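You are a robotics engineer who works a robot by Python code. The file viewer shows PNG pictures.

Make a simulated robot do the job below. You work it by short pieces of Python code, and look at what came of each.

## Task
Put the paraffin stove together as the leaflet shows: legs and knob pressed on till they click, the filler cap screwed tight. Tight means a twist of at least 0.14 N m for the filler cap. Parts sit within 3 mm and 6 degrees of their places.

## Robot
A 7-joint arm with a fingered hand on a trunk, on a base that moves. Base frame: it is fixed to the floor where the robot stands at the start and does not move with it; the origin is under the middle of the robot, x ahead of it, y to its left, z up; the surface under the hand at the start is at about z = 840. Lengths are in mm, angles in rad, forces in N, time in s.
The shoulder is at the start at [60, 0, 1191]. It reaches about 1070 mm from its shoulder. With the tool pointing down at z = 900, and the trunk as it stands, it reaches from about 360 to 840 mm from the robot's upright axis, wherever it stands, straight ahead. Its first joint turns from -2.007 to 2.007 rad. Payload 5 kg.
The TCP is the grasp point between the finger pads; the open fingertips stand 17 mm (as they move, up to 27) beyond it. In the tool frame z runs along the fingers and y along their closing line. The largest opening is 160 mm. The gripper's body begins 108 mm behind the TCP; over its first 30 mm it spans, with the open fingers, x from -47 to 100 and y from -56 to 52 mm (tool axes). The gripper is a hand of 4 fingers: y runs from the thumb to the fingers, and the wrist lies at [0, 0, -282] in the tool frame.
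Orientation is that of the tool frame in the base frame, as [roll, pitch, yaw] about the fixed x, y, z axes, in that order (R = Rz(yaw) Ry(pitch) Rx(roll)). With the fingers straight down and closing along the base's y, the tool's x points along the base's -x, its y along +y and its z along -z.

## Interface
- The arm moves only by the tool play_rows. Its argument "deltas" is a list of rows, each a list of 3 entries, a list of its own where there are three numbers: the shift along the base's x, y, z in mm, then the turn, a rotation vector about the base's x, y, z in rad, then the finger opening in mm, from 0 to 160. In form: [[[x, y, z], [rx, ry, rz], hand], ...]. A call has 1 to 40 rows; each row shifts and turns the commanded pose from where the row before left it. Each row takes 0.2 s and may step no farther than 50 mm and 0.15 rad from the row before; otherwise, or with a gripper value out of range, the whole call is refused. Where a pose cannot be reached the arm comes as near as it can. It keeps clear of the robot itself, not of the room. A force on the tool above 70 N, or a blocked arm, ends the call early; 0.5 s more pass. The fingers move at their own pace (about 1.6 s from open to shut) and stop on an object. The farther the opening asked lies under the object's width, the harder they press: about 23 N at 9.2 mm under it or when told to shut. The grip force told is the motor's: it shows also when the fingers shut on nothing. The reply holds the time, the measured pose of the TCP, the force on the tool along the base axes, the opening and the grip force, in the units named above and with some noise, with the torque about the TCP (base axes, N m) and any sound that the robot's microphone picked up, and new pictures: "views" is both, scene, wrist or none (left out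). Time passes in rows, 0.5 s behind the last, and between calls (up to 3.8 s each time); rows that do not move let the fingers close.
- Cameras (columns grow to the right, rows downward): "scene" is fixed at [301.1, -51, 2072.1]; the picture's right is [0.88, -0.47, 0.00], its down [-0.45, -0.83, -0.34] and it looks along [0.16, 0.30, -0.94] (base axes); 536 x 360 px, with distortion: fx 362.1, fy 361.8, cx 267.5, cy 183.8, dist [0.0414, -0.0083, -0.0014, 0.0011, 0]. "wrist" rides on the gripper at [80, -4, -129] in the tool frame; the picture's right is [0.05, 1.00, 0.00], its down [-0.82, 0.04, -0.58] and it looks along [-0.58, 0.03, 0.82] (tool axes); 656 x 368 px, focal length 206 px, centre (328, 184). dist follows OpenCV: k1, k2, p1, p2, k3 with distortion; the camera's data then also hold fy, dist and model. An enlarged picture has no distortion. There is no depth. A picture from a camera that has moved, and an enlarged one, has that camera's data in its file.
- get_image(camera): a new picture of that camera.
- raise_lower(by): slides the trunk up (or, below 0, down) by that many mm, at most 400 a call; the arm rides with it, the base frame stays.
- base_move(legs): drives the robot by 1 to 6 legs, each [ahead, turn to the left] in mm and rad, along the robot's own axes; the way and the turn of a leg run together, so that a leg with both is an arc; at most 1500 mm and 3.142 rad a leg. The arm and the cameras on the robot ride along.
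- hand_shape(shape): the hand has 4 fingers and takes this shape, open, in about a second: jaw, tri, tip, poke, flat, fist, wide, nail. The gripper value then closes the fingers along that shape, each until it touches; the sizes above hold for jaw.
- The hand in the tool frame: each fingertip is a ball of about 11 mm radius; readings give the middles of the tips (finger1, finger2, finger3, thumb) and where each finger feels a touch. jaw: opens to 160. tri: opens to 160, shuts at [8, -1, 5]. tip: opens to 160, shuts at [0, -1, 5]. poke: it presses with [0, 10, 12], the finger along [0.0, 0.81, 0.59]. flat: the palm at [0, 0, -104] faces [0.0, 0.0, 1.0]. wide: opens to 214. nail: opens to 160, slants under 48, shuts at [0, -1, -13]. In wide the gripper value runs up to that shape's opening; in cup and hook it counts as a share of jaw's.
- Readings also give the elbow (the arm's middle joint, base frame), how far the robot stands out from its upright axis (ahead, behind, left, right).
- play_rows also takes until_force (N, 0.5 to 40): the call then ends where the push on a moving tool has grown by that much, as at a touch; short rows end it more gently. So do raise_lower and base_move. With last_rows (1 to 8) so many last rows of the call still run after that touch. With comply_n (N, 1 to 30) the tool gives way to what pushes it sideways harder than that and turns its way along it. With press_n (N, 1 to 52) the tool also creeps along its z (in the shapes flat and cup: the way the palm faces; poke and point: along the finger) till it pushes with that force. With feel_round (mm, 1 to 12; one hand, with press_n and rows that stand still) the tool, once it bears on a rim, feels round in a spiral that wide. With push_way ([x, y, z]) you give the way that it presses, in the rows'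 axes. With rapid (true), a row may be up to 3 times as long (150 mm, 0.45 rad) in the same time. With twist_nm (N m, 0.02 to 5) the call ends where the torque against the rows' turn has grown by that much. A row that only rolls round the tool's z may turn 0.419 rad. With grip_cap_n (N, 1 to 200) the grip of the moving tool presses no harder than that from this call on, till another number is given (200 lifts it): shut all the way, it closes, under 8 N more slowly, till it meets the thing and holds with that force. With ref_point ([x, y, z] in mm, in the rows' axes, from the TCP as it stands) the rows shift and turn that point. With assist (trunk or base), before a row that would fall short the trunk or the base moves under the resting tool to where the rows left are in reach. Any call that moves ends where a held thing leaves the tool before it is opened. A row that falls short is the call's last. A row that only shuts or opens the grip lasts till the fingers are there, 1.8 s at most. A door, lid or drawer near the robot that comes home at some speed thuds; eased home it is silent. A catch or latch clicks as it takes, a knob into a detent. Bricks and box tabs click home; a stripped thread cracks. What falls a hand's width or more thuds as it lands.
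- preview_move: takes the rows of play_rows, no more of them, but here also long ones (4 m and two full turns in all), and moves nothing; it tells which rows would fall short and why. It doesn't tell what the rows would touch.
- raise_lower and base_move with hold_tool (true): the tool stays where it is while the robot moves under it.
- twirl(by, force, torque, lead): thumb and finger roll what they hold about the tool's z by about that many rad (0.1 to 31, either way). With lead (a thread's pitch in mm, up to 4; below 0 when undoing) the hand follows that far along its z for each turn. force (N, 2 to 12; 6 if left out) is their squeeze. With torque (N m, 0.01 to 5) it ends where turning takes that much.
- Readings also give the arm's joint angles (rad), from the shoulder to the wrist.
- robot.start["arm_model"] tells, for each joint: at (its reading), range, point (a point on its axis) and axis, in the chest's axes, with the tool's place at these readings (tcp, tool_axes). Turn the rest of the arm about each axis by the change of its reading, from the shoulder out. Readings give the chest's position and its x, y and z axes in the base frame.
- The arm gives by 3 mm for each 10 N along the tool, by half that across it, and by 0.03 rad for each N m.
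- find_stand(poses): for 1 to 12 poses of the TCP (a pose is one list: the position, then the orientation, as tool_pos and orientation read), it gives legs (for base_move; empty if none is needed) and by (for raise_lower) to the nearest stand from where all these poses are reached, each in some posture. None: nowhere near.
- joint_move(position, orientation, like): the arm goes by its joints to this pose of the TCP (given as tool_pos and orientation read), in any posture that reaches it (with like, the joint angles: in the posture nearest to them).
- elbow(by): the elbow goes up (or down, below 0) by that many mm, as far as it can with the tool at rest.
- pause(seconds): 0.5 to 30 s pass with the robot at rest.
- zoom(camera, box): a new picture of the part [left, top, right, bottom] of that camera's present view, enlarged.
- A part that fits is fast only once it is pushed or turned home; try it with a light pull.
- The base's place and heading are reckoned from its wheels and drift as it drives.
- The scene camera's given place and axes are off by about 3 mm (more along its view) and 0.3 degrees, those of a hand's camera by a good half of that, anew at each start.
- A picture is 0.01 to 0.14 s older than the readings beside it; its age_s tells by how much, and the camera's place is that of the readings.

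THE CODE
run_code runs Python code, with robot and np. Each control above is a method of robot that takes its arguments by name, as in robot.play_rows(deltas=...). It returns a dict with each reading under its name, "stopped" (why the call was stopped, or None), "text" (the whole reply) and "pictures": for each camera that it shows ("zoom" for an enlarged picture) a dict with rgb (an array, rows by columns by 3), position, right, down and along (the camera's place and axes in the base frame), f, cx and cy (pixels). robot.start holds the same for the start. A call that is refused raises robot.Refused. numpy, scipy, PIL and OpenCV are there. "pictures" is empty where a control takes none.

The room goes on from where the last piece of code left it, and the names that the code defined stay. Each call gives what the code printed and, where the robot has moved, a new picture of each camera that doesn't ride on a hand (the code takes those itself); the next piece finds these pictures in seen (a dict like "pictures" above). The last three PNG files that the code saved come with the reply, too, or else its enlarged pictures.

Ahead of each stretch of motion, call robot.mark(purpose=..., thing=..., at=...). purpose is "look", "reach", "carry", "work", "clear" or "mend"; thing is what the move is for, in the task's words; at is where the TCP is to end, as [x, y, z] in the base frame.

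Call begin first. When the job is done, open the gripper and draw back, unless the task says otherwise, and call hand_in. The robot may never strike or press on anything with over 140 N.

Request:
begin()

```text
The code runs in /workdir/runs/start0.
time_s: 0.0
tool_pos: [413.4, 356.8, 1199.1]
orientation: [3.141, 0.0, -3.141]
contact_force: [1.0, -0.2, -0.1]
moment: [0.0, 0.0, -0.01]
grip_width: 159.9
finger_force: 0.1
shape: jaw
fingertips: [[29.7, 90.3, 7.1], [0.4, 89.3, 7.1], [-29.7, 90.8, 7.3], [0.2, -92.5, 4.2]]
joint angles: [-0.257, 0.234, 0.625, 1.684, -0.581, 1.508, -1.1]
elbow: [170.0, 52.0, 1559.7]
trunk travel left (down, up): [-800.0, 190.0]
robot x, y, heading: [4.5, 1.4, -0.0]
stands out: [475.0, 302.0, 458.0, 345.0]
chest position: [-0.4, 0.0, 1191.0]
chest axes: [[1.0, 0.0, 0.0], [0.0, 1.0, -0.0002], [0.0, 0.0002, 1.0]]
at 0 s; pictures: scene
```

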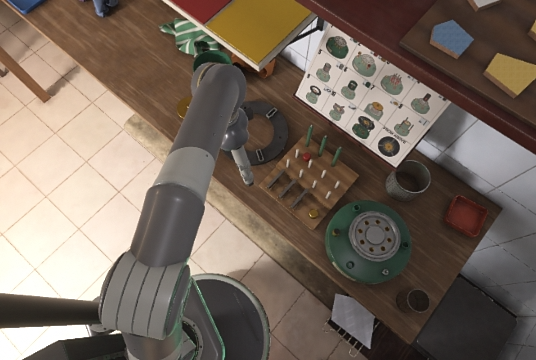

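```python
from PIL import Image
import json
print({k:v for k,v in robot.start.items() if k not in ('pictures','text')})
def save(p,name,scale=1):
    im=Image.fromarray(p['rgb'])
    if scale!=1: im=im.resize((int(im.width*scale),int(im.height*scale)),Image.LANCZOS)
    im.save(name)
r=robot.zoom(camera='scene',box=[290,15,455,175]); 
p=r['pictures']['zoom']; print(p['rgb'].shape,{k:v for k,v in p.items() if k!='rgb'})
save(p,'leaf.png',2)
r=robot.zoom(camera='scene',box=[250,115,370,235]); save(r['pictures']['zoom'],'tray.png',2)
r=robot.zoom(camera='scene',box=[310,150,500,320]); save(r['pictures']['zoom'],'tank.png',2)
```

```text
{'stopped': None, 'time_s': 0.0, 'tool_pos': [413.4, 356.8, 1199.1], 'orientation': [3.141, 0.0, -3.141], 'contact_force': [1.0, -0.2, -0.1], 'moment': [0.0, 0.0, -0.01], 'grip_width': 159.9, 'finger_force': 0.1, 'shape': 'jaw', 'fingertips': [[29.7, 90.3, 7.1], [0.4, 89.3, 7.1], [-29.7, 90.8, 7.3], [0.2, -92.5, 4.2]], 'joint angles': [-0.257, 0.234, 0.625, 1.684, -0.581, 1.508, -1.1], 'elbow': [170.0, 52.0, 1559.7], 'trunk travel left (down, up)': [-800.0, 190.0], 'robot x, y, heading': [4.5, 1.4, -0.0], 'stands out': [475.0, 302.0, 458.0, 345.0], 'chest position': [-0.4, 0.0, 1191.0], 'chest axes': [[1.0, 0.0, 0.0], [0.0, 1.0, -0.0002], [0.0, 0.0002, 1.0]], 'arm_model': {'at': [-0.25691, 0.2344, 0.62483, 1.68389, -0.58085, 1.50727, -1.09868], 'range': [[-1.95477, 1.95477], [-0.31416, 2.70526], [-2.56563, 2.56563], [0.03491, 2.56563], [-2.86234, 2.86234], [-2.86234, 2.86234], [-3.00197, 3.00197]], 'point': [[60.0, -0.2, -99.9], [60.0, -0.2, 0.1], [86.0, 6.6, 113.0], [171.1, 52.9, 368.9], [256.3, 153.5, 369.0], [412.7, 355.3, 289.7], [412.8, 355.4, 219.7]], 'axis': [[0.0, 0.0002, -1.0], [-0.2541, 0.9672, 0.0001], [0.2245, 0.0588, 0.9727], [-0.7563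, 0.6399, 0.1359], [0.5852, 0.7547, -0.2967], [-0.3937, 0.7718, -0.4992], [0.0002, 0.0013, -1.0]], 'slides': [False, False, False, False, False, False, False], 'tcp': [412.8, 355.6, 8.0], 'tool_axes': [[-1.0, -0.0001, -0.0002], [-0.0001, 1.0, 0.0013], [0.0002, 0.0013, -1.0]]}}
(357, 536, 3) {'position': array([ 301.1,  -51. , 2072.1]), 'right': array([ 0.8805, -0.474 ,  0.    ]), 'down': array([-0.4451, -0.8269, -0.3436]), 'along': array([ 0.1628,  0.3025, -0.9391]), 'f': 816.0, 'cx': 34.1, 'cy': 376.5, 'age_s': 0.106}
at 0 s; pictures: leaf.png, tray.png, tank.png
```

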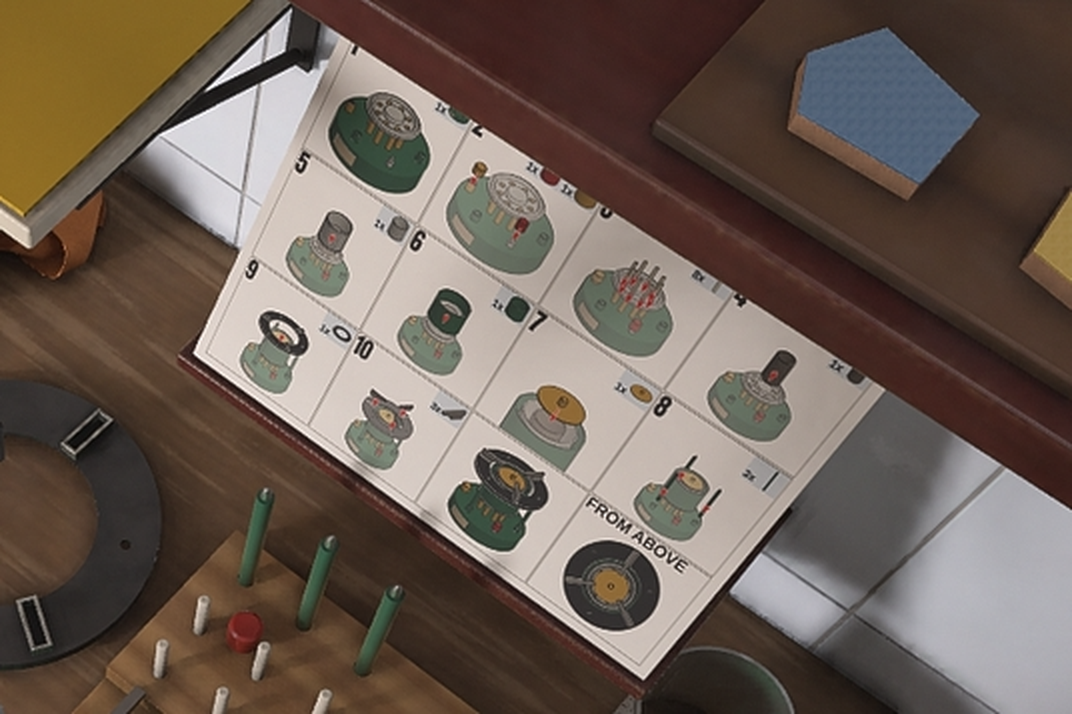

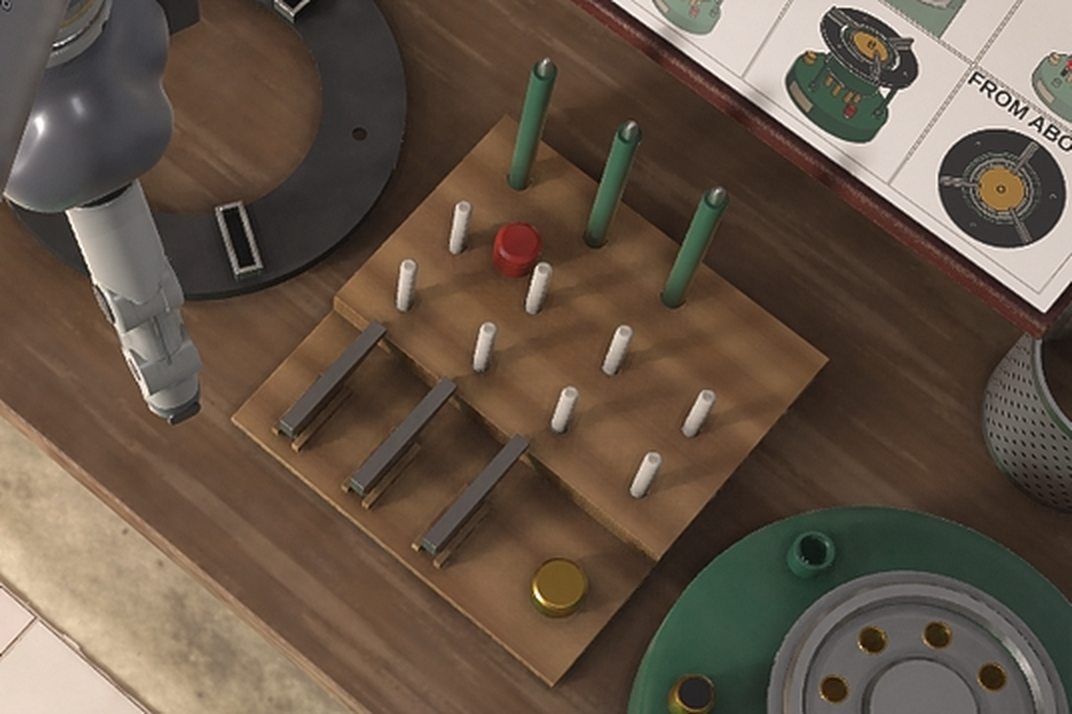

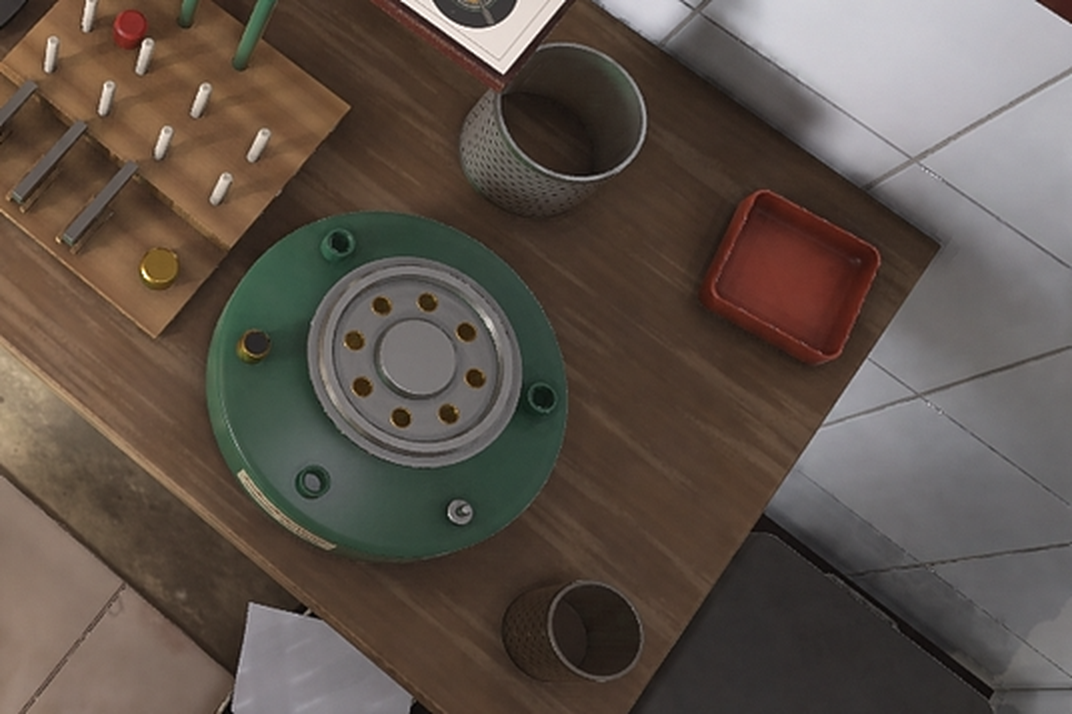

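```python
def Z(box,name=None,cam='scene',scale=2):
    r=robot.zoom(camera=cam,box=box); p=r['pictures']['zoom']
    if name: save(p,name,scale)
    return p
Z([305,20,395,80],'a.png',2.6);Z([355,50,445,120],'b.png',2.6);Z([295,55,385,125],'c.png',2.6)
```

```text
Traceback (most recent call last):
  File "code2", line 6, in <module>
    Z([305,20,395,80],'a.png',2.6);Z([355,50,445,120],'b.png',2.6);Z([295,55,385,125],'c.png',2.6)
    ~^^^^^^^^^^^^^^^^^^^^^^^^^^^^^
  File "code2", line 3, in Z
    r=robot.zoom(camera=cam,box=box); p=r['pictures']['zoom']
Refused: no such camera
at 0 s; pictures: none, as the robot has not moved
```

```python
def Z(box,name=None,scale=2,cam='scene'):
    r=robot.zoom(camera=cam,box=box); p=r['pictures']['zoom']
    if name: save(p,name,scale)
    return p
Z([305,25,395,85],'a.png',2.6);Z([360,55,450,115],'b.png',2.6);Z([295,60,385,120],'c.png',2.6)
```

```text
at 0 s; pictures: a.png, b.png, c.png
```

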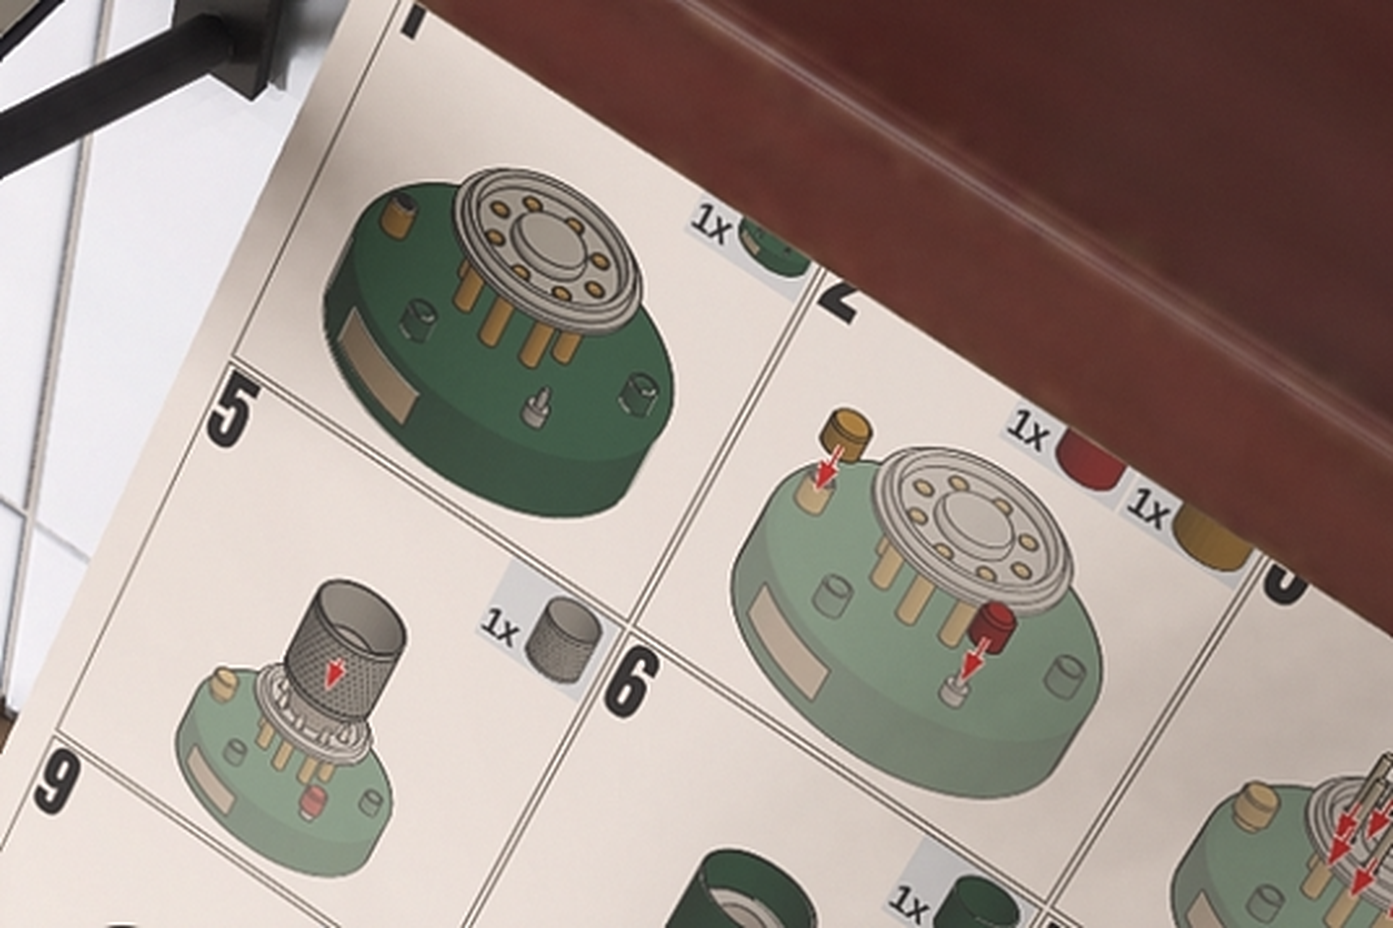

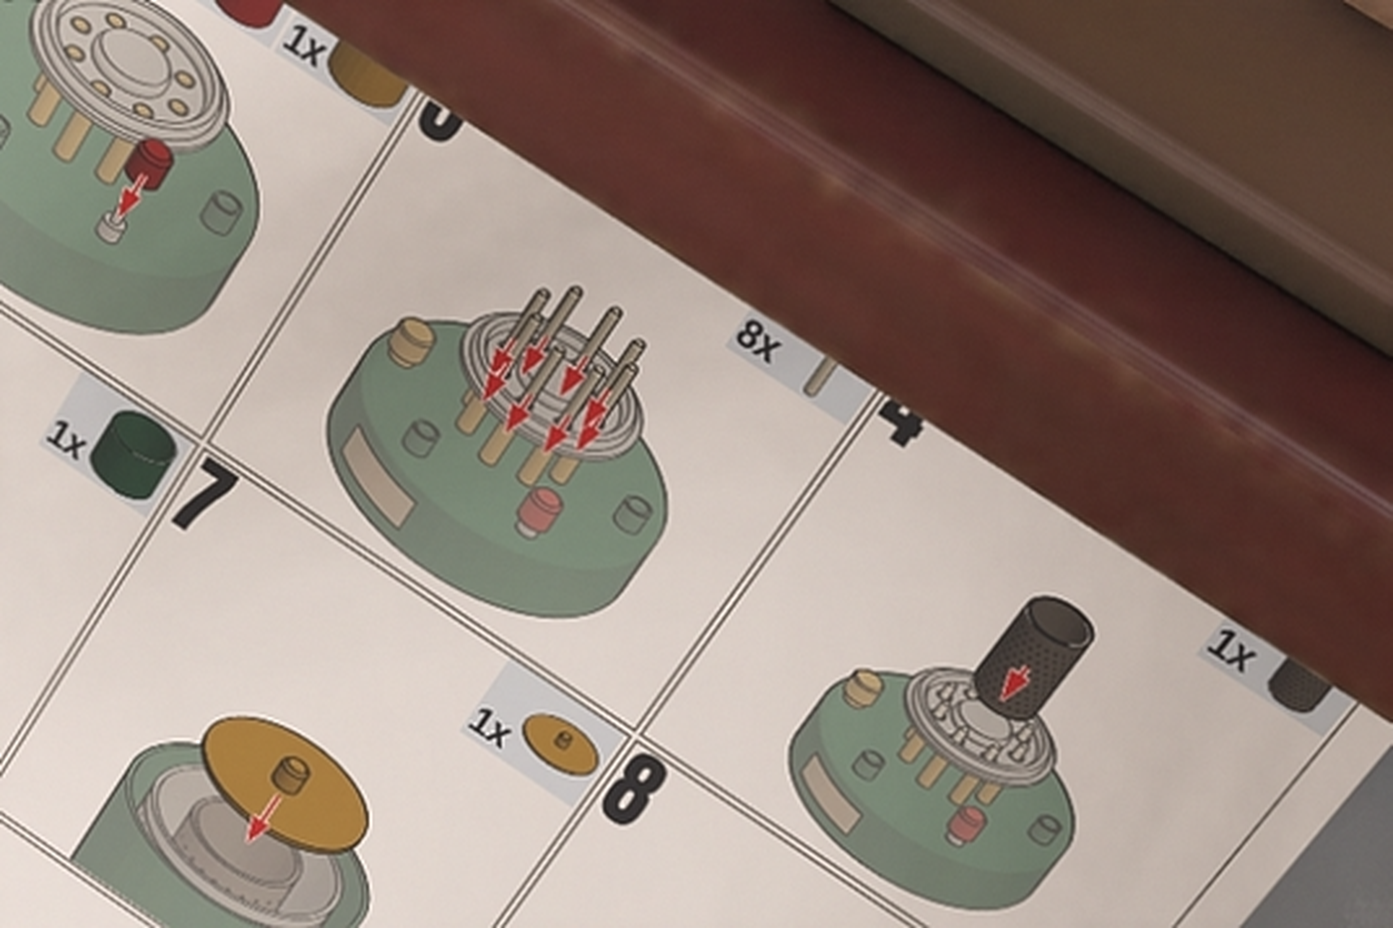

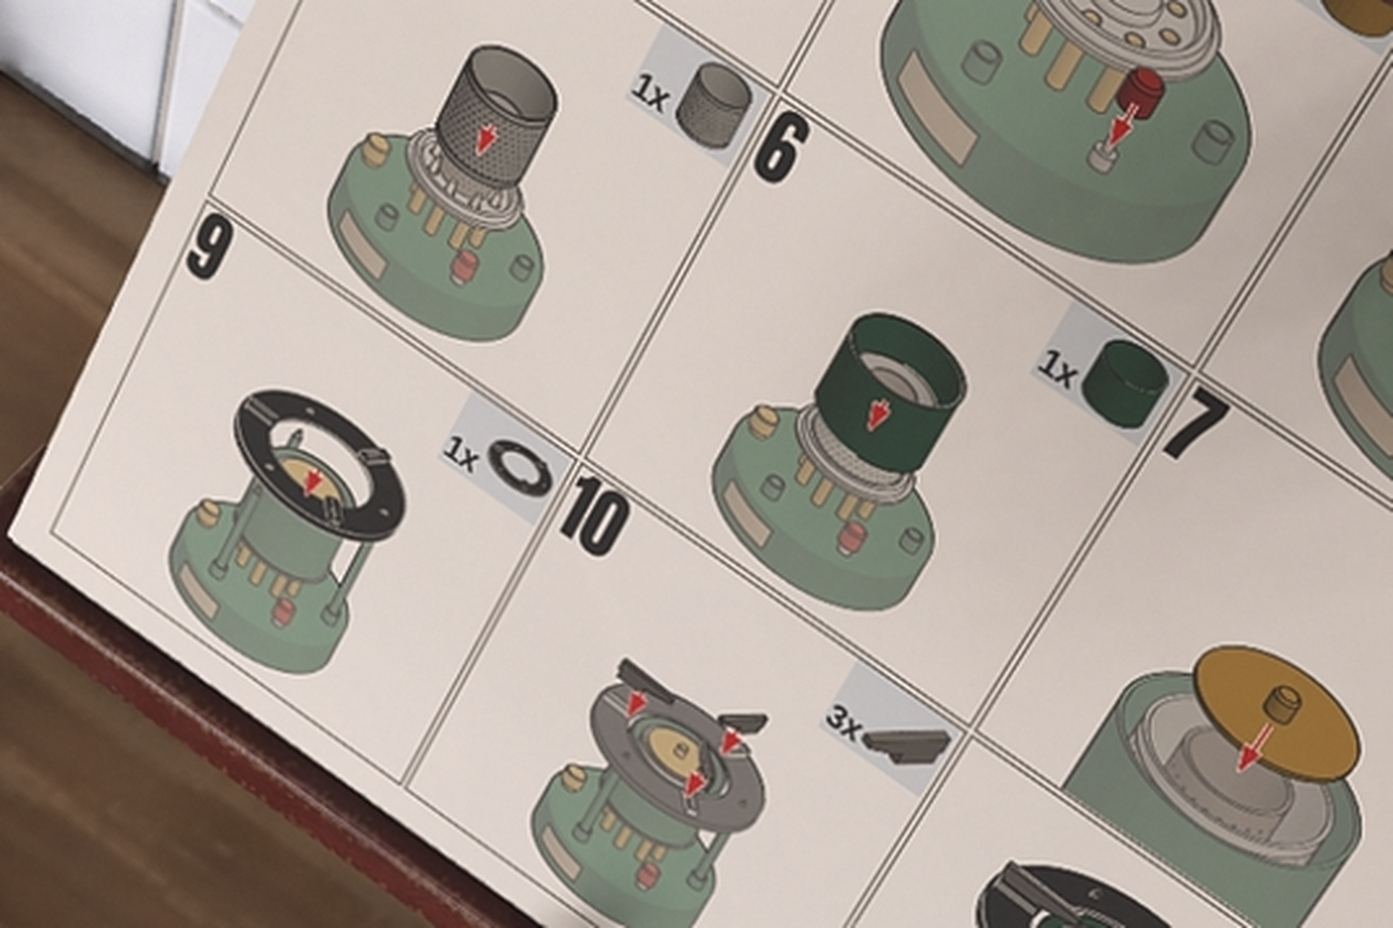

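```python
Z([345,100,435,165],'a.png',2.6);Z([150,10,300,110],'b.png',2.6);Z([165,80,300,190],'c.png',2.6)
```

```text
at 0 s; pictures: a.png, b.png, c.png
```

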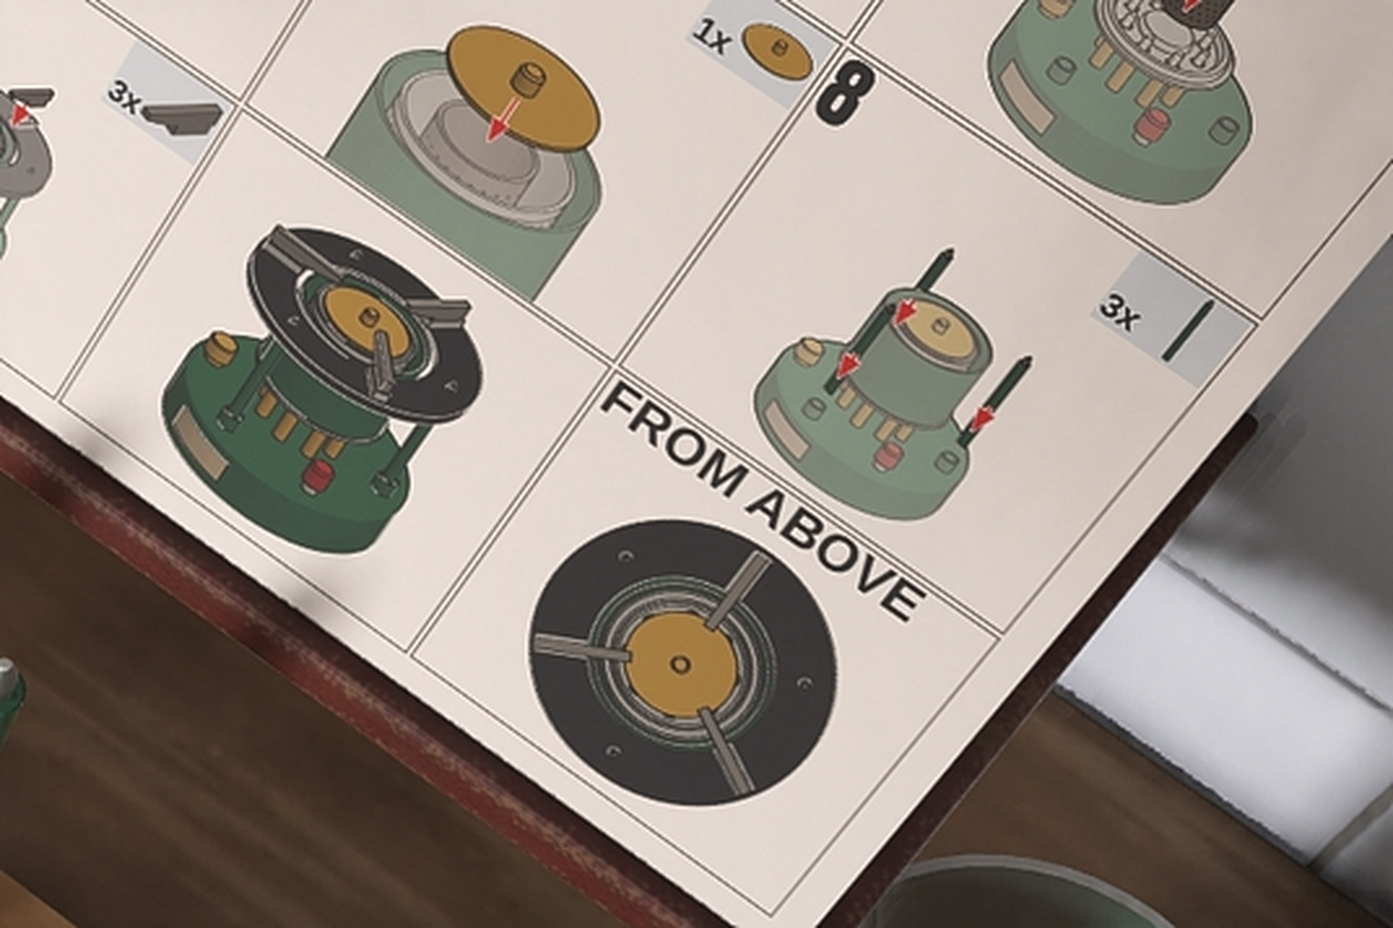

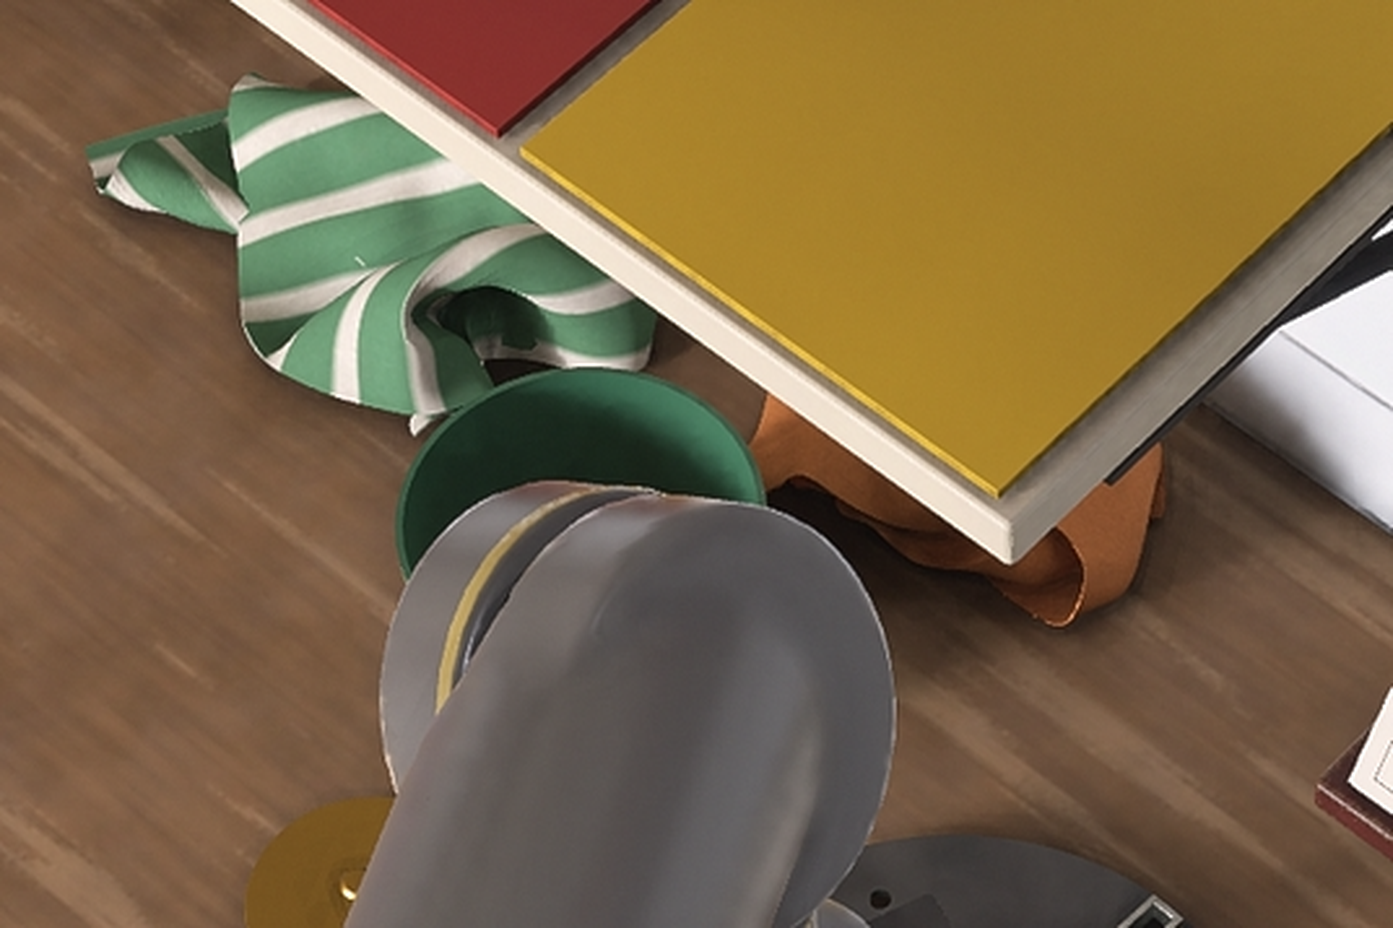

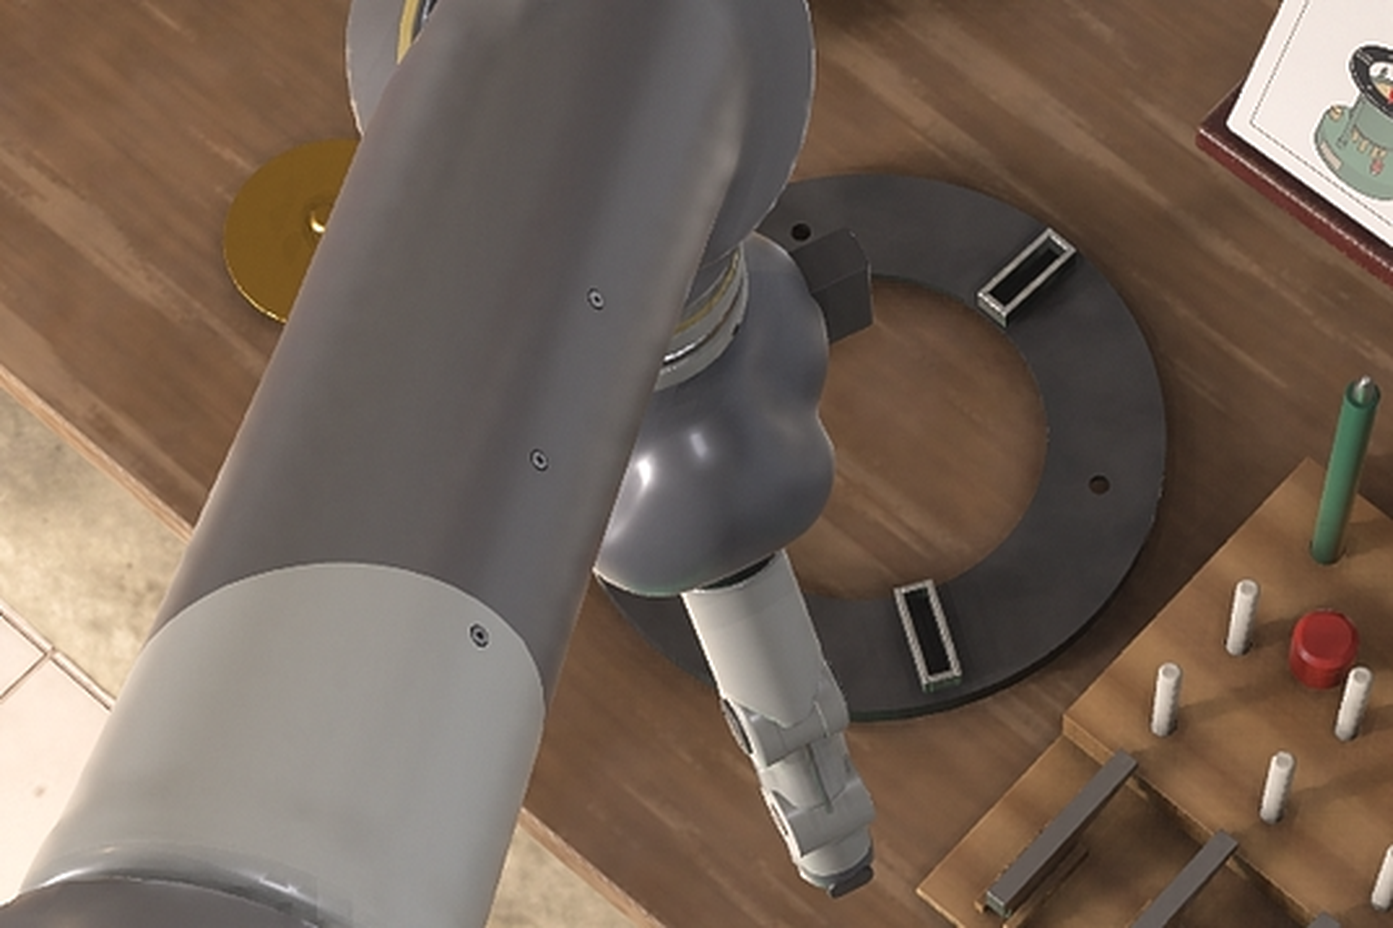

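```python
r=robot.get_image(camera='wrist'); print(r['text']); W0=r['pictures']['wrist']; print({k:v for k,v in W0.items() if k!='rgb'})
save(W0,'a.png',2)
S0=robot.start['pictures']['scene']; print({k:v for k,v in S0.items() if k!='rgb'})
save(S0,'b.png',2.5)
```

```text
taken
{'position': array([ 332.4,  353.2, 1327.6]), 'right': array([-5.250e-02,  9.987e-01,  5.000e-04]), 'down': array([0.8154, 0.0426, 0.5773]), 'along': array([ 0.5765,  0.0307, -0.8165]), 'f': 205.9, 'cx': 328.0, 'cy': 184.0, 'age_s': 0.026}
{'position': array([ 301.1,  -51. , 2072.1]), 'right': array([ 0.8805, -0.474 ,  0.    ]), 'down': array([-0.4451, -0.8269, -0.3436]), 'along': array([ 0.1628,  0.3025, -0.9391]), 'f': 362.1, 'cx': 267.5, 'cy': 183.8, 'fy': 361.8, 'dist': array([ 0.0414, -0.0083, -0.0014,  0.0011,  0.    ]), 'model': 'radial', 'age_s': 0.106}
at 0 s; pictures: a.png, b.png
```

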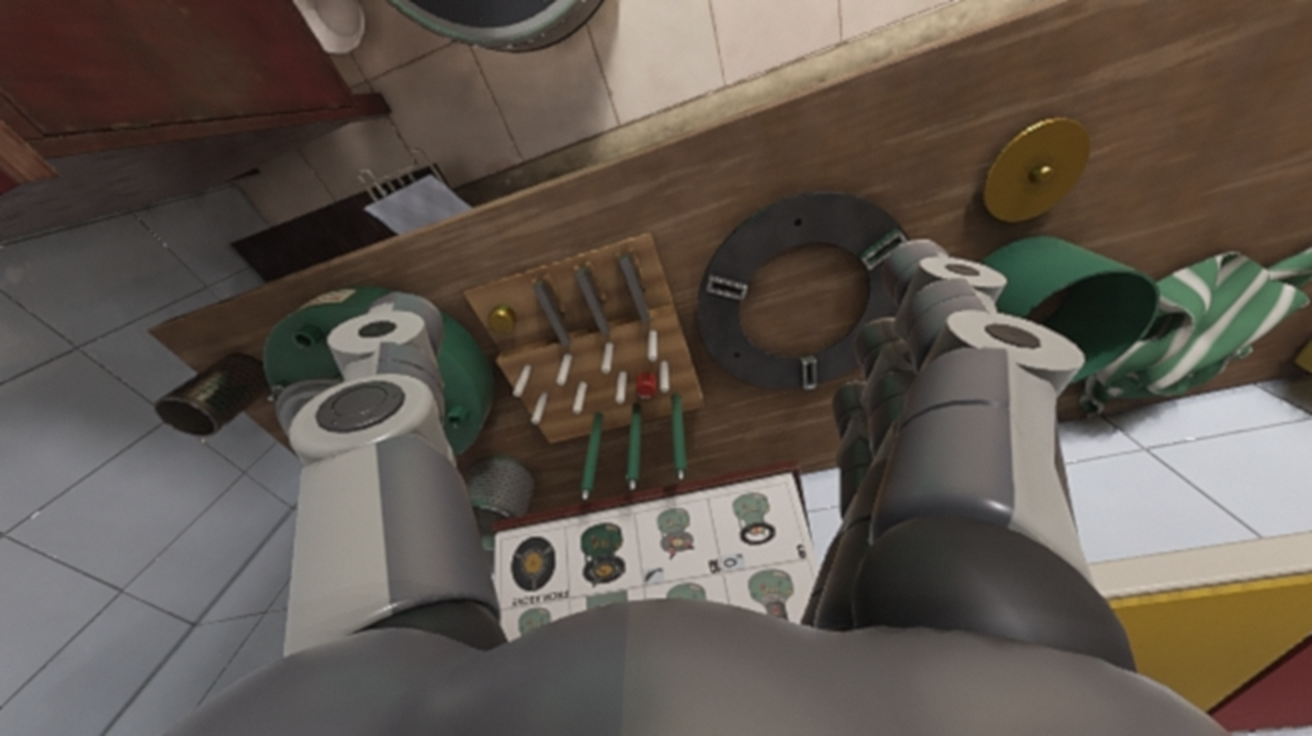

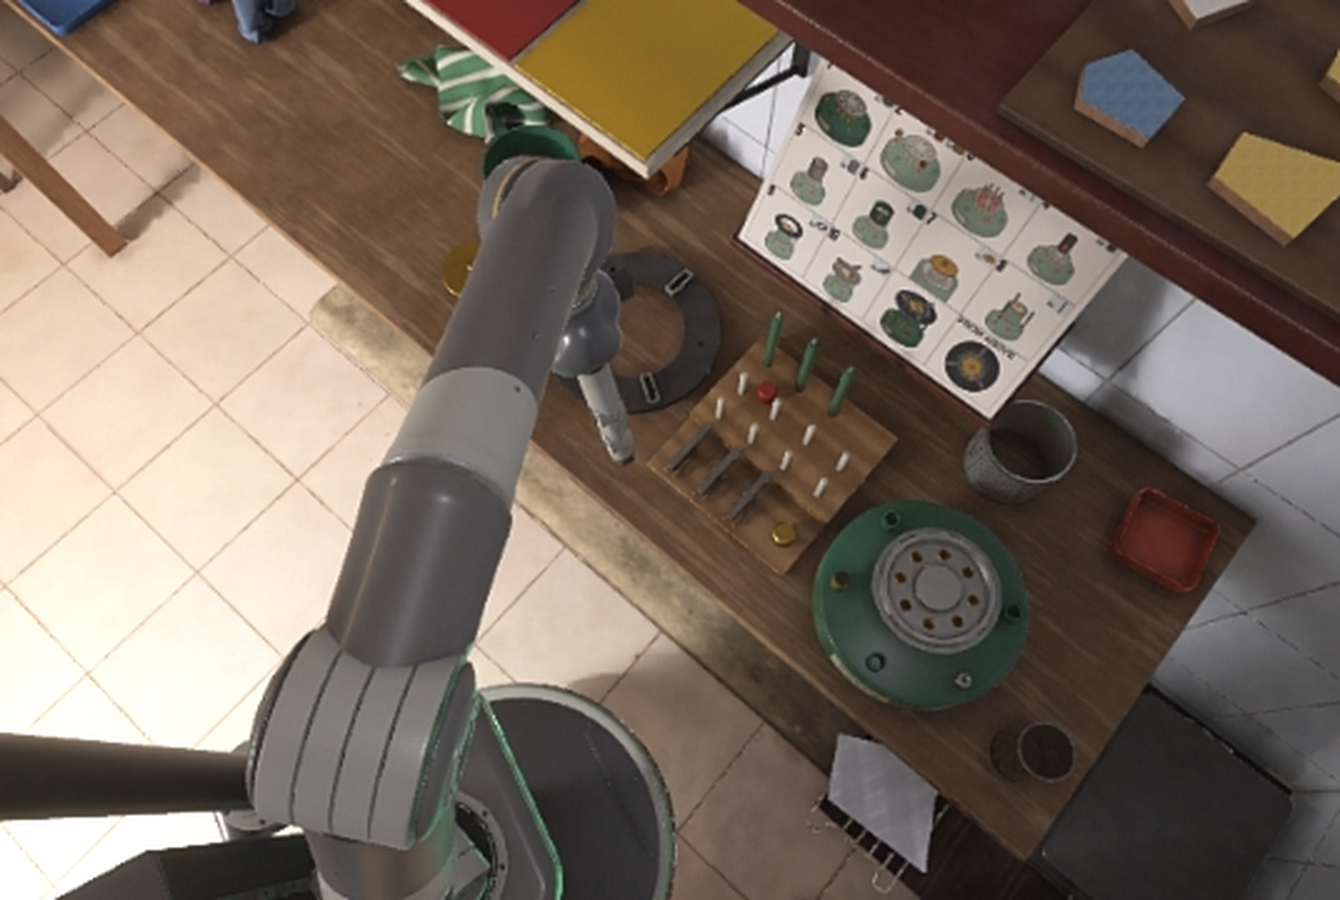

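```python
import cv2
from scipy.spatial.transform import Rotation as Rot
from scipy.optimize import least_squares
from PIL import ImageDraw
np.set_printoptions(precision=2,suppress=True,linewidth=160)
def axes(p):
    M=np.array([p['right'],p['down'],p['along']],float).T
    U,_,Vt=np.linalg.svd(M); return U@Vt
def ray(p,u,v):
    x=(u-p['cx'])/p['f']; y=(v-p['cy'])/p.get('fy',p['f'])
    if 'dist' in p:
        K=np.array([[p['f'],0,p['cx']],[0,p['fy'],p['cy']],[0,0,1]])
        x,y=cv2.undistortPoints(np.array([[[u,v]]],float),K,p['dist'])[0,0]
    d=axes(p)@np.array([x,y,1.]); return np.array(p['position'],float),d/np.linalg.norm(d)
def proj(p,X):
    X=np.atleast_2d(np.array(X,float)); c=(X-p['position'])@axes(p)
    if 'dist' in p:
        K=np.array([[p['f'],0,p['cx']],[0,p['fy'],p['cy']],[0,0,1]])
        return cv2.projectPoints(c,np.zeros(3),np.zeros(3),K,p['dist'])[0][:,0]
    return np.c_[p['cx']+p['f']*c[:,0]/c[:,2],p['cy']+p['f']*c[:,1]/c[:,2]]
def onz(p,u,v,z):
    o,d=ray(p,u,v); return o+d*(z-o[2])/d[2]
def tri(rays):
    A=np.zeros((3,3));b=np.zeros(3)
    for o,d in rays:
        P=np.eye(3)-np.outer(d,d);A+=P;b+=P@o
    X=np.linalg.solve(A,b)
    return X,[round(float(np.linalg.norm(np.cross(X-o,d))),2) for o,d in rays]
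def un(u,s): return (u+0.5)/s-0.5
WA=Z([228,108,356,256],'a.png',2,'wrist'); WB=Z([340,85,470,205],'b.png',2,'wrist'); WC=Z([470,50,600,200],'c.png',2,'wrist')
for p in (WA,WB,WC): print(p['rgb'].shape,p['f'],p['cx'],p['cy'],p['along'])
```

```text
(368, 656, 3) 511.9 417.5 189.0 [ 0.58  0.03 -0.82]
(368, 656, 3) 631.3 91.9 303.6 [ 0.58  0.03 -0.82]
(368, 656, 3) 505.1 -148.7 328.7 [ 0.58  0.03 -0.82]
at 0 s; pictures: a.png, b.png, c.png
```

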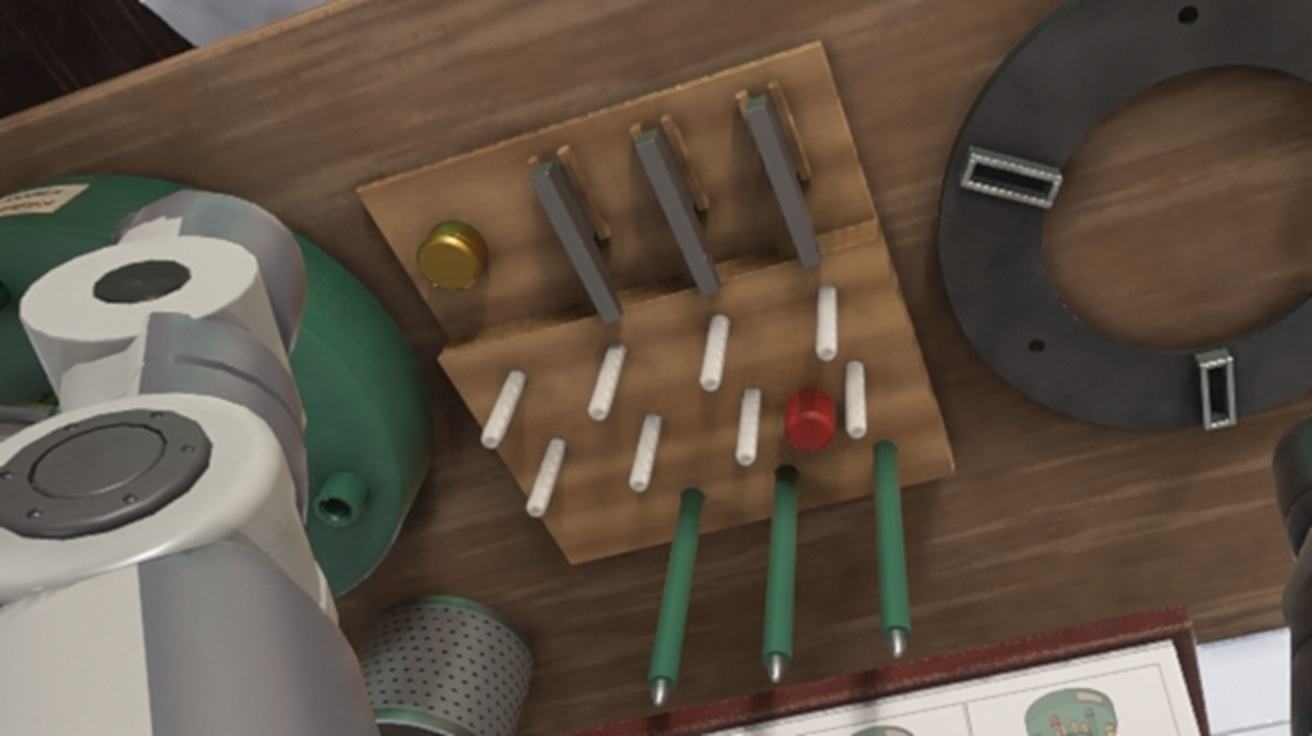

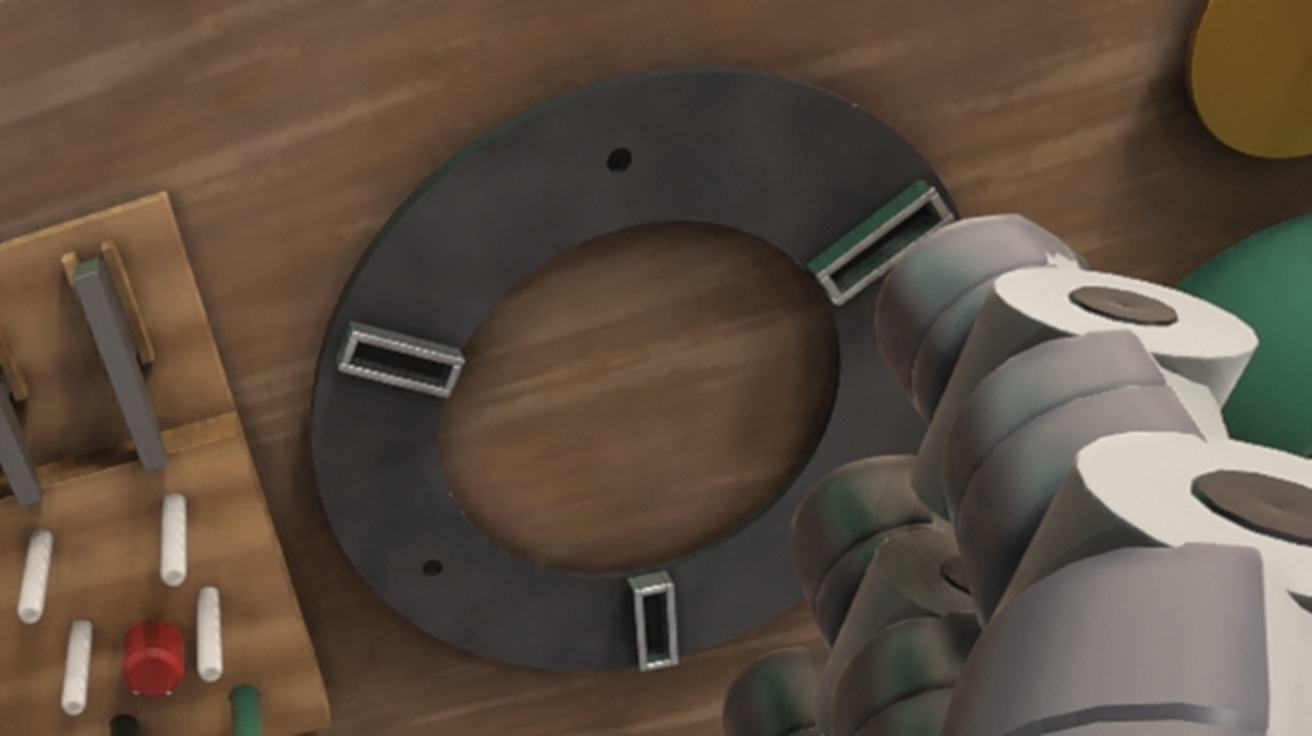

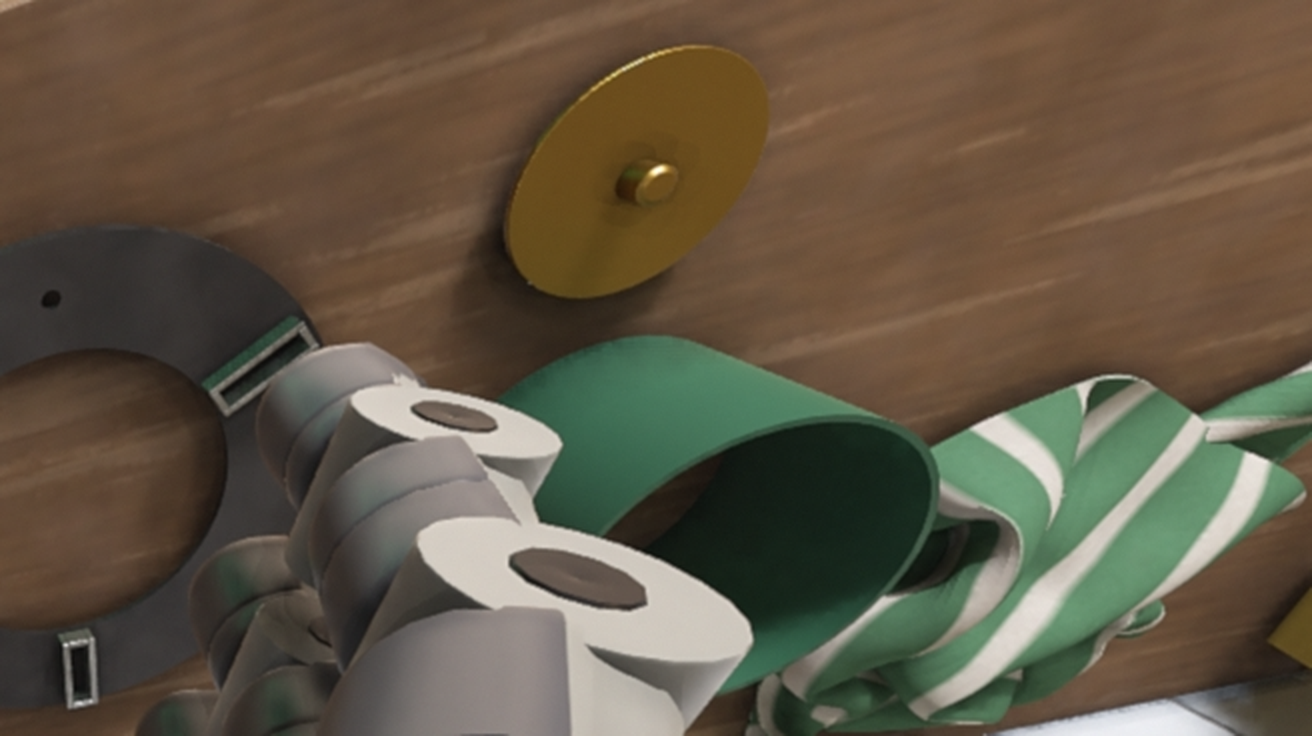

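```python
SA=Z([258,120,348,180],'a.png',2.5); SB=Z([258,172,348,232],'b.png',2.5); SC=Z([325,198,415,258],'c.png',2.5); SD=Z([325,226,415,286],'d.png',2.5)
WD=Z([236,124,346,186],'e.png',2,'wrist');WE=Z([246,166,356,228],'f.png',2,'wrist')
Image.open('a.png').save('a.png');Image.open('b.png').save('b.png');Image.open('c.png').save('c.png')
print(SA['rgb'].shape,SA['f'],WD['f'])
```

```text
(357, 536, 3) 2157.7 1221.9
at 0 s; pictures: a.png, b.png, c.png
```

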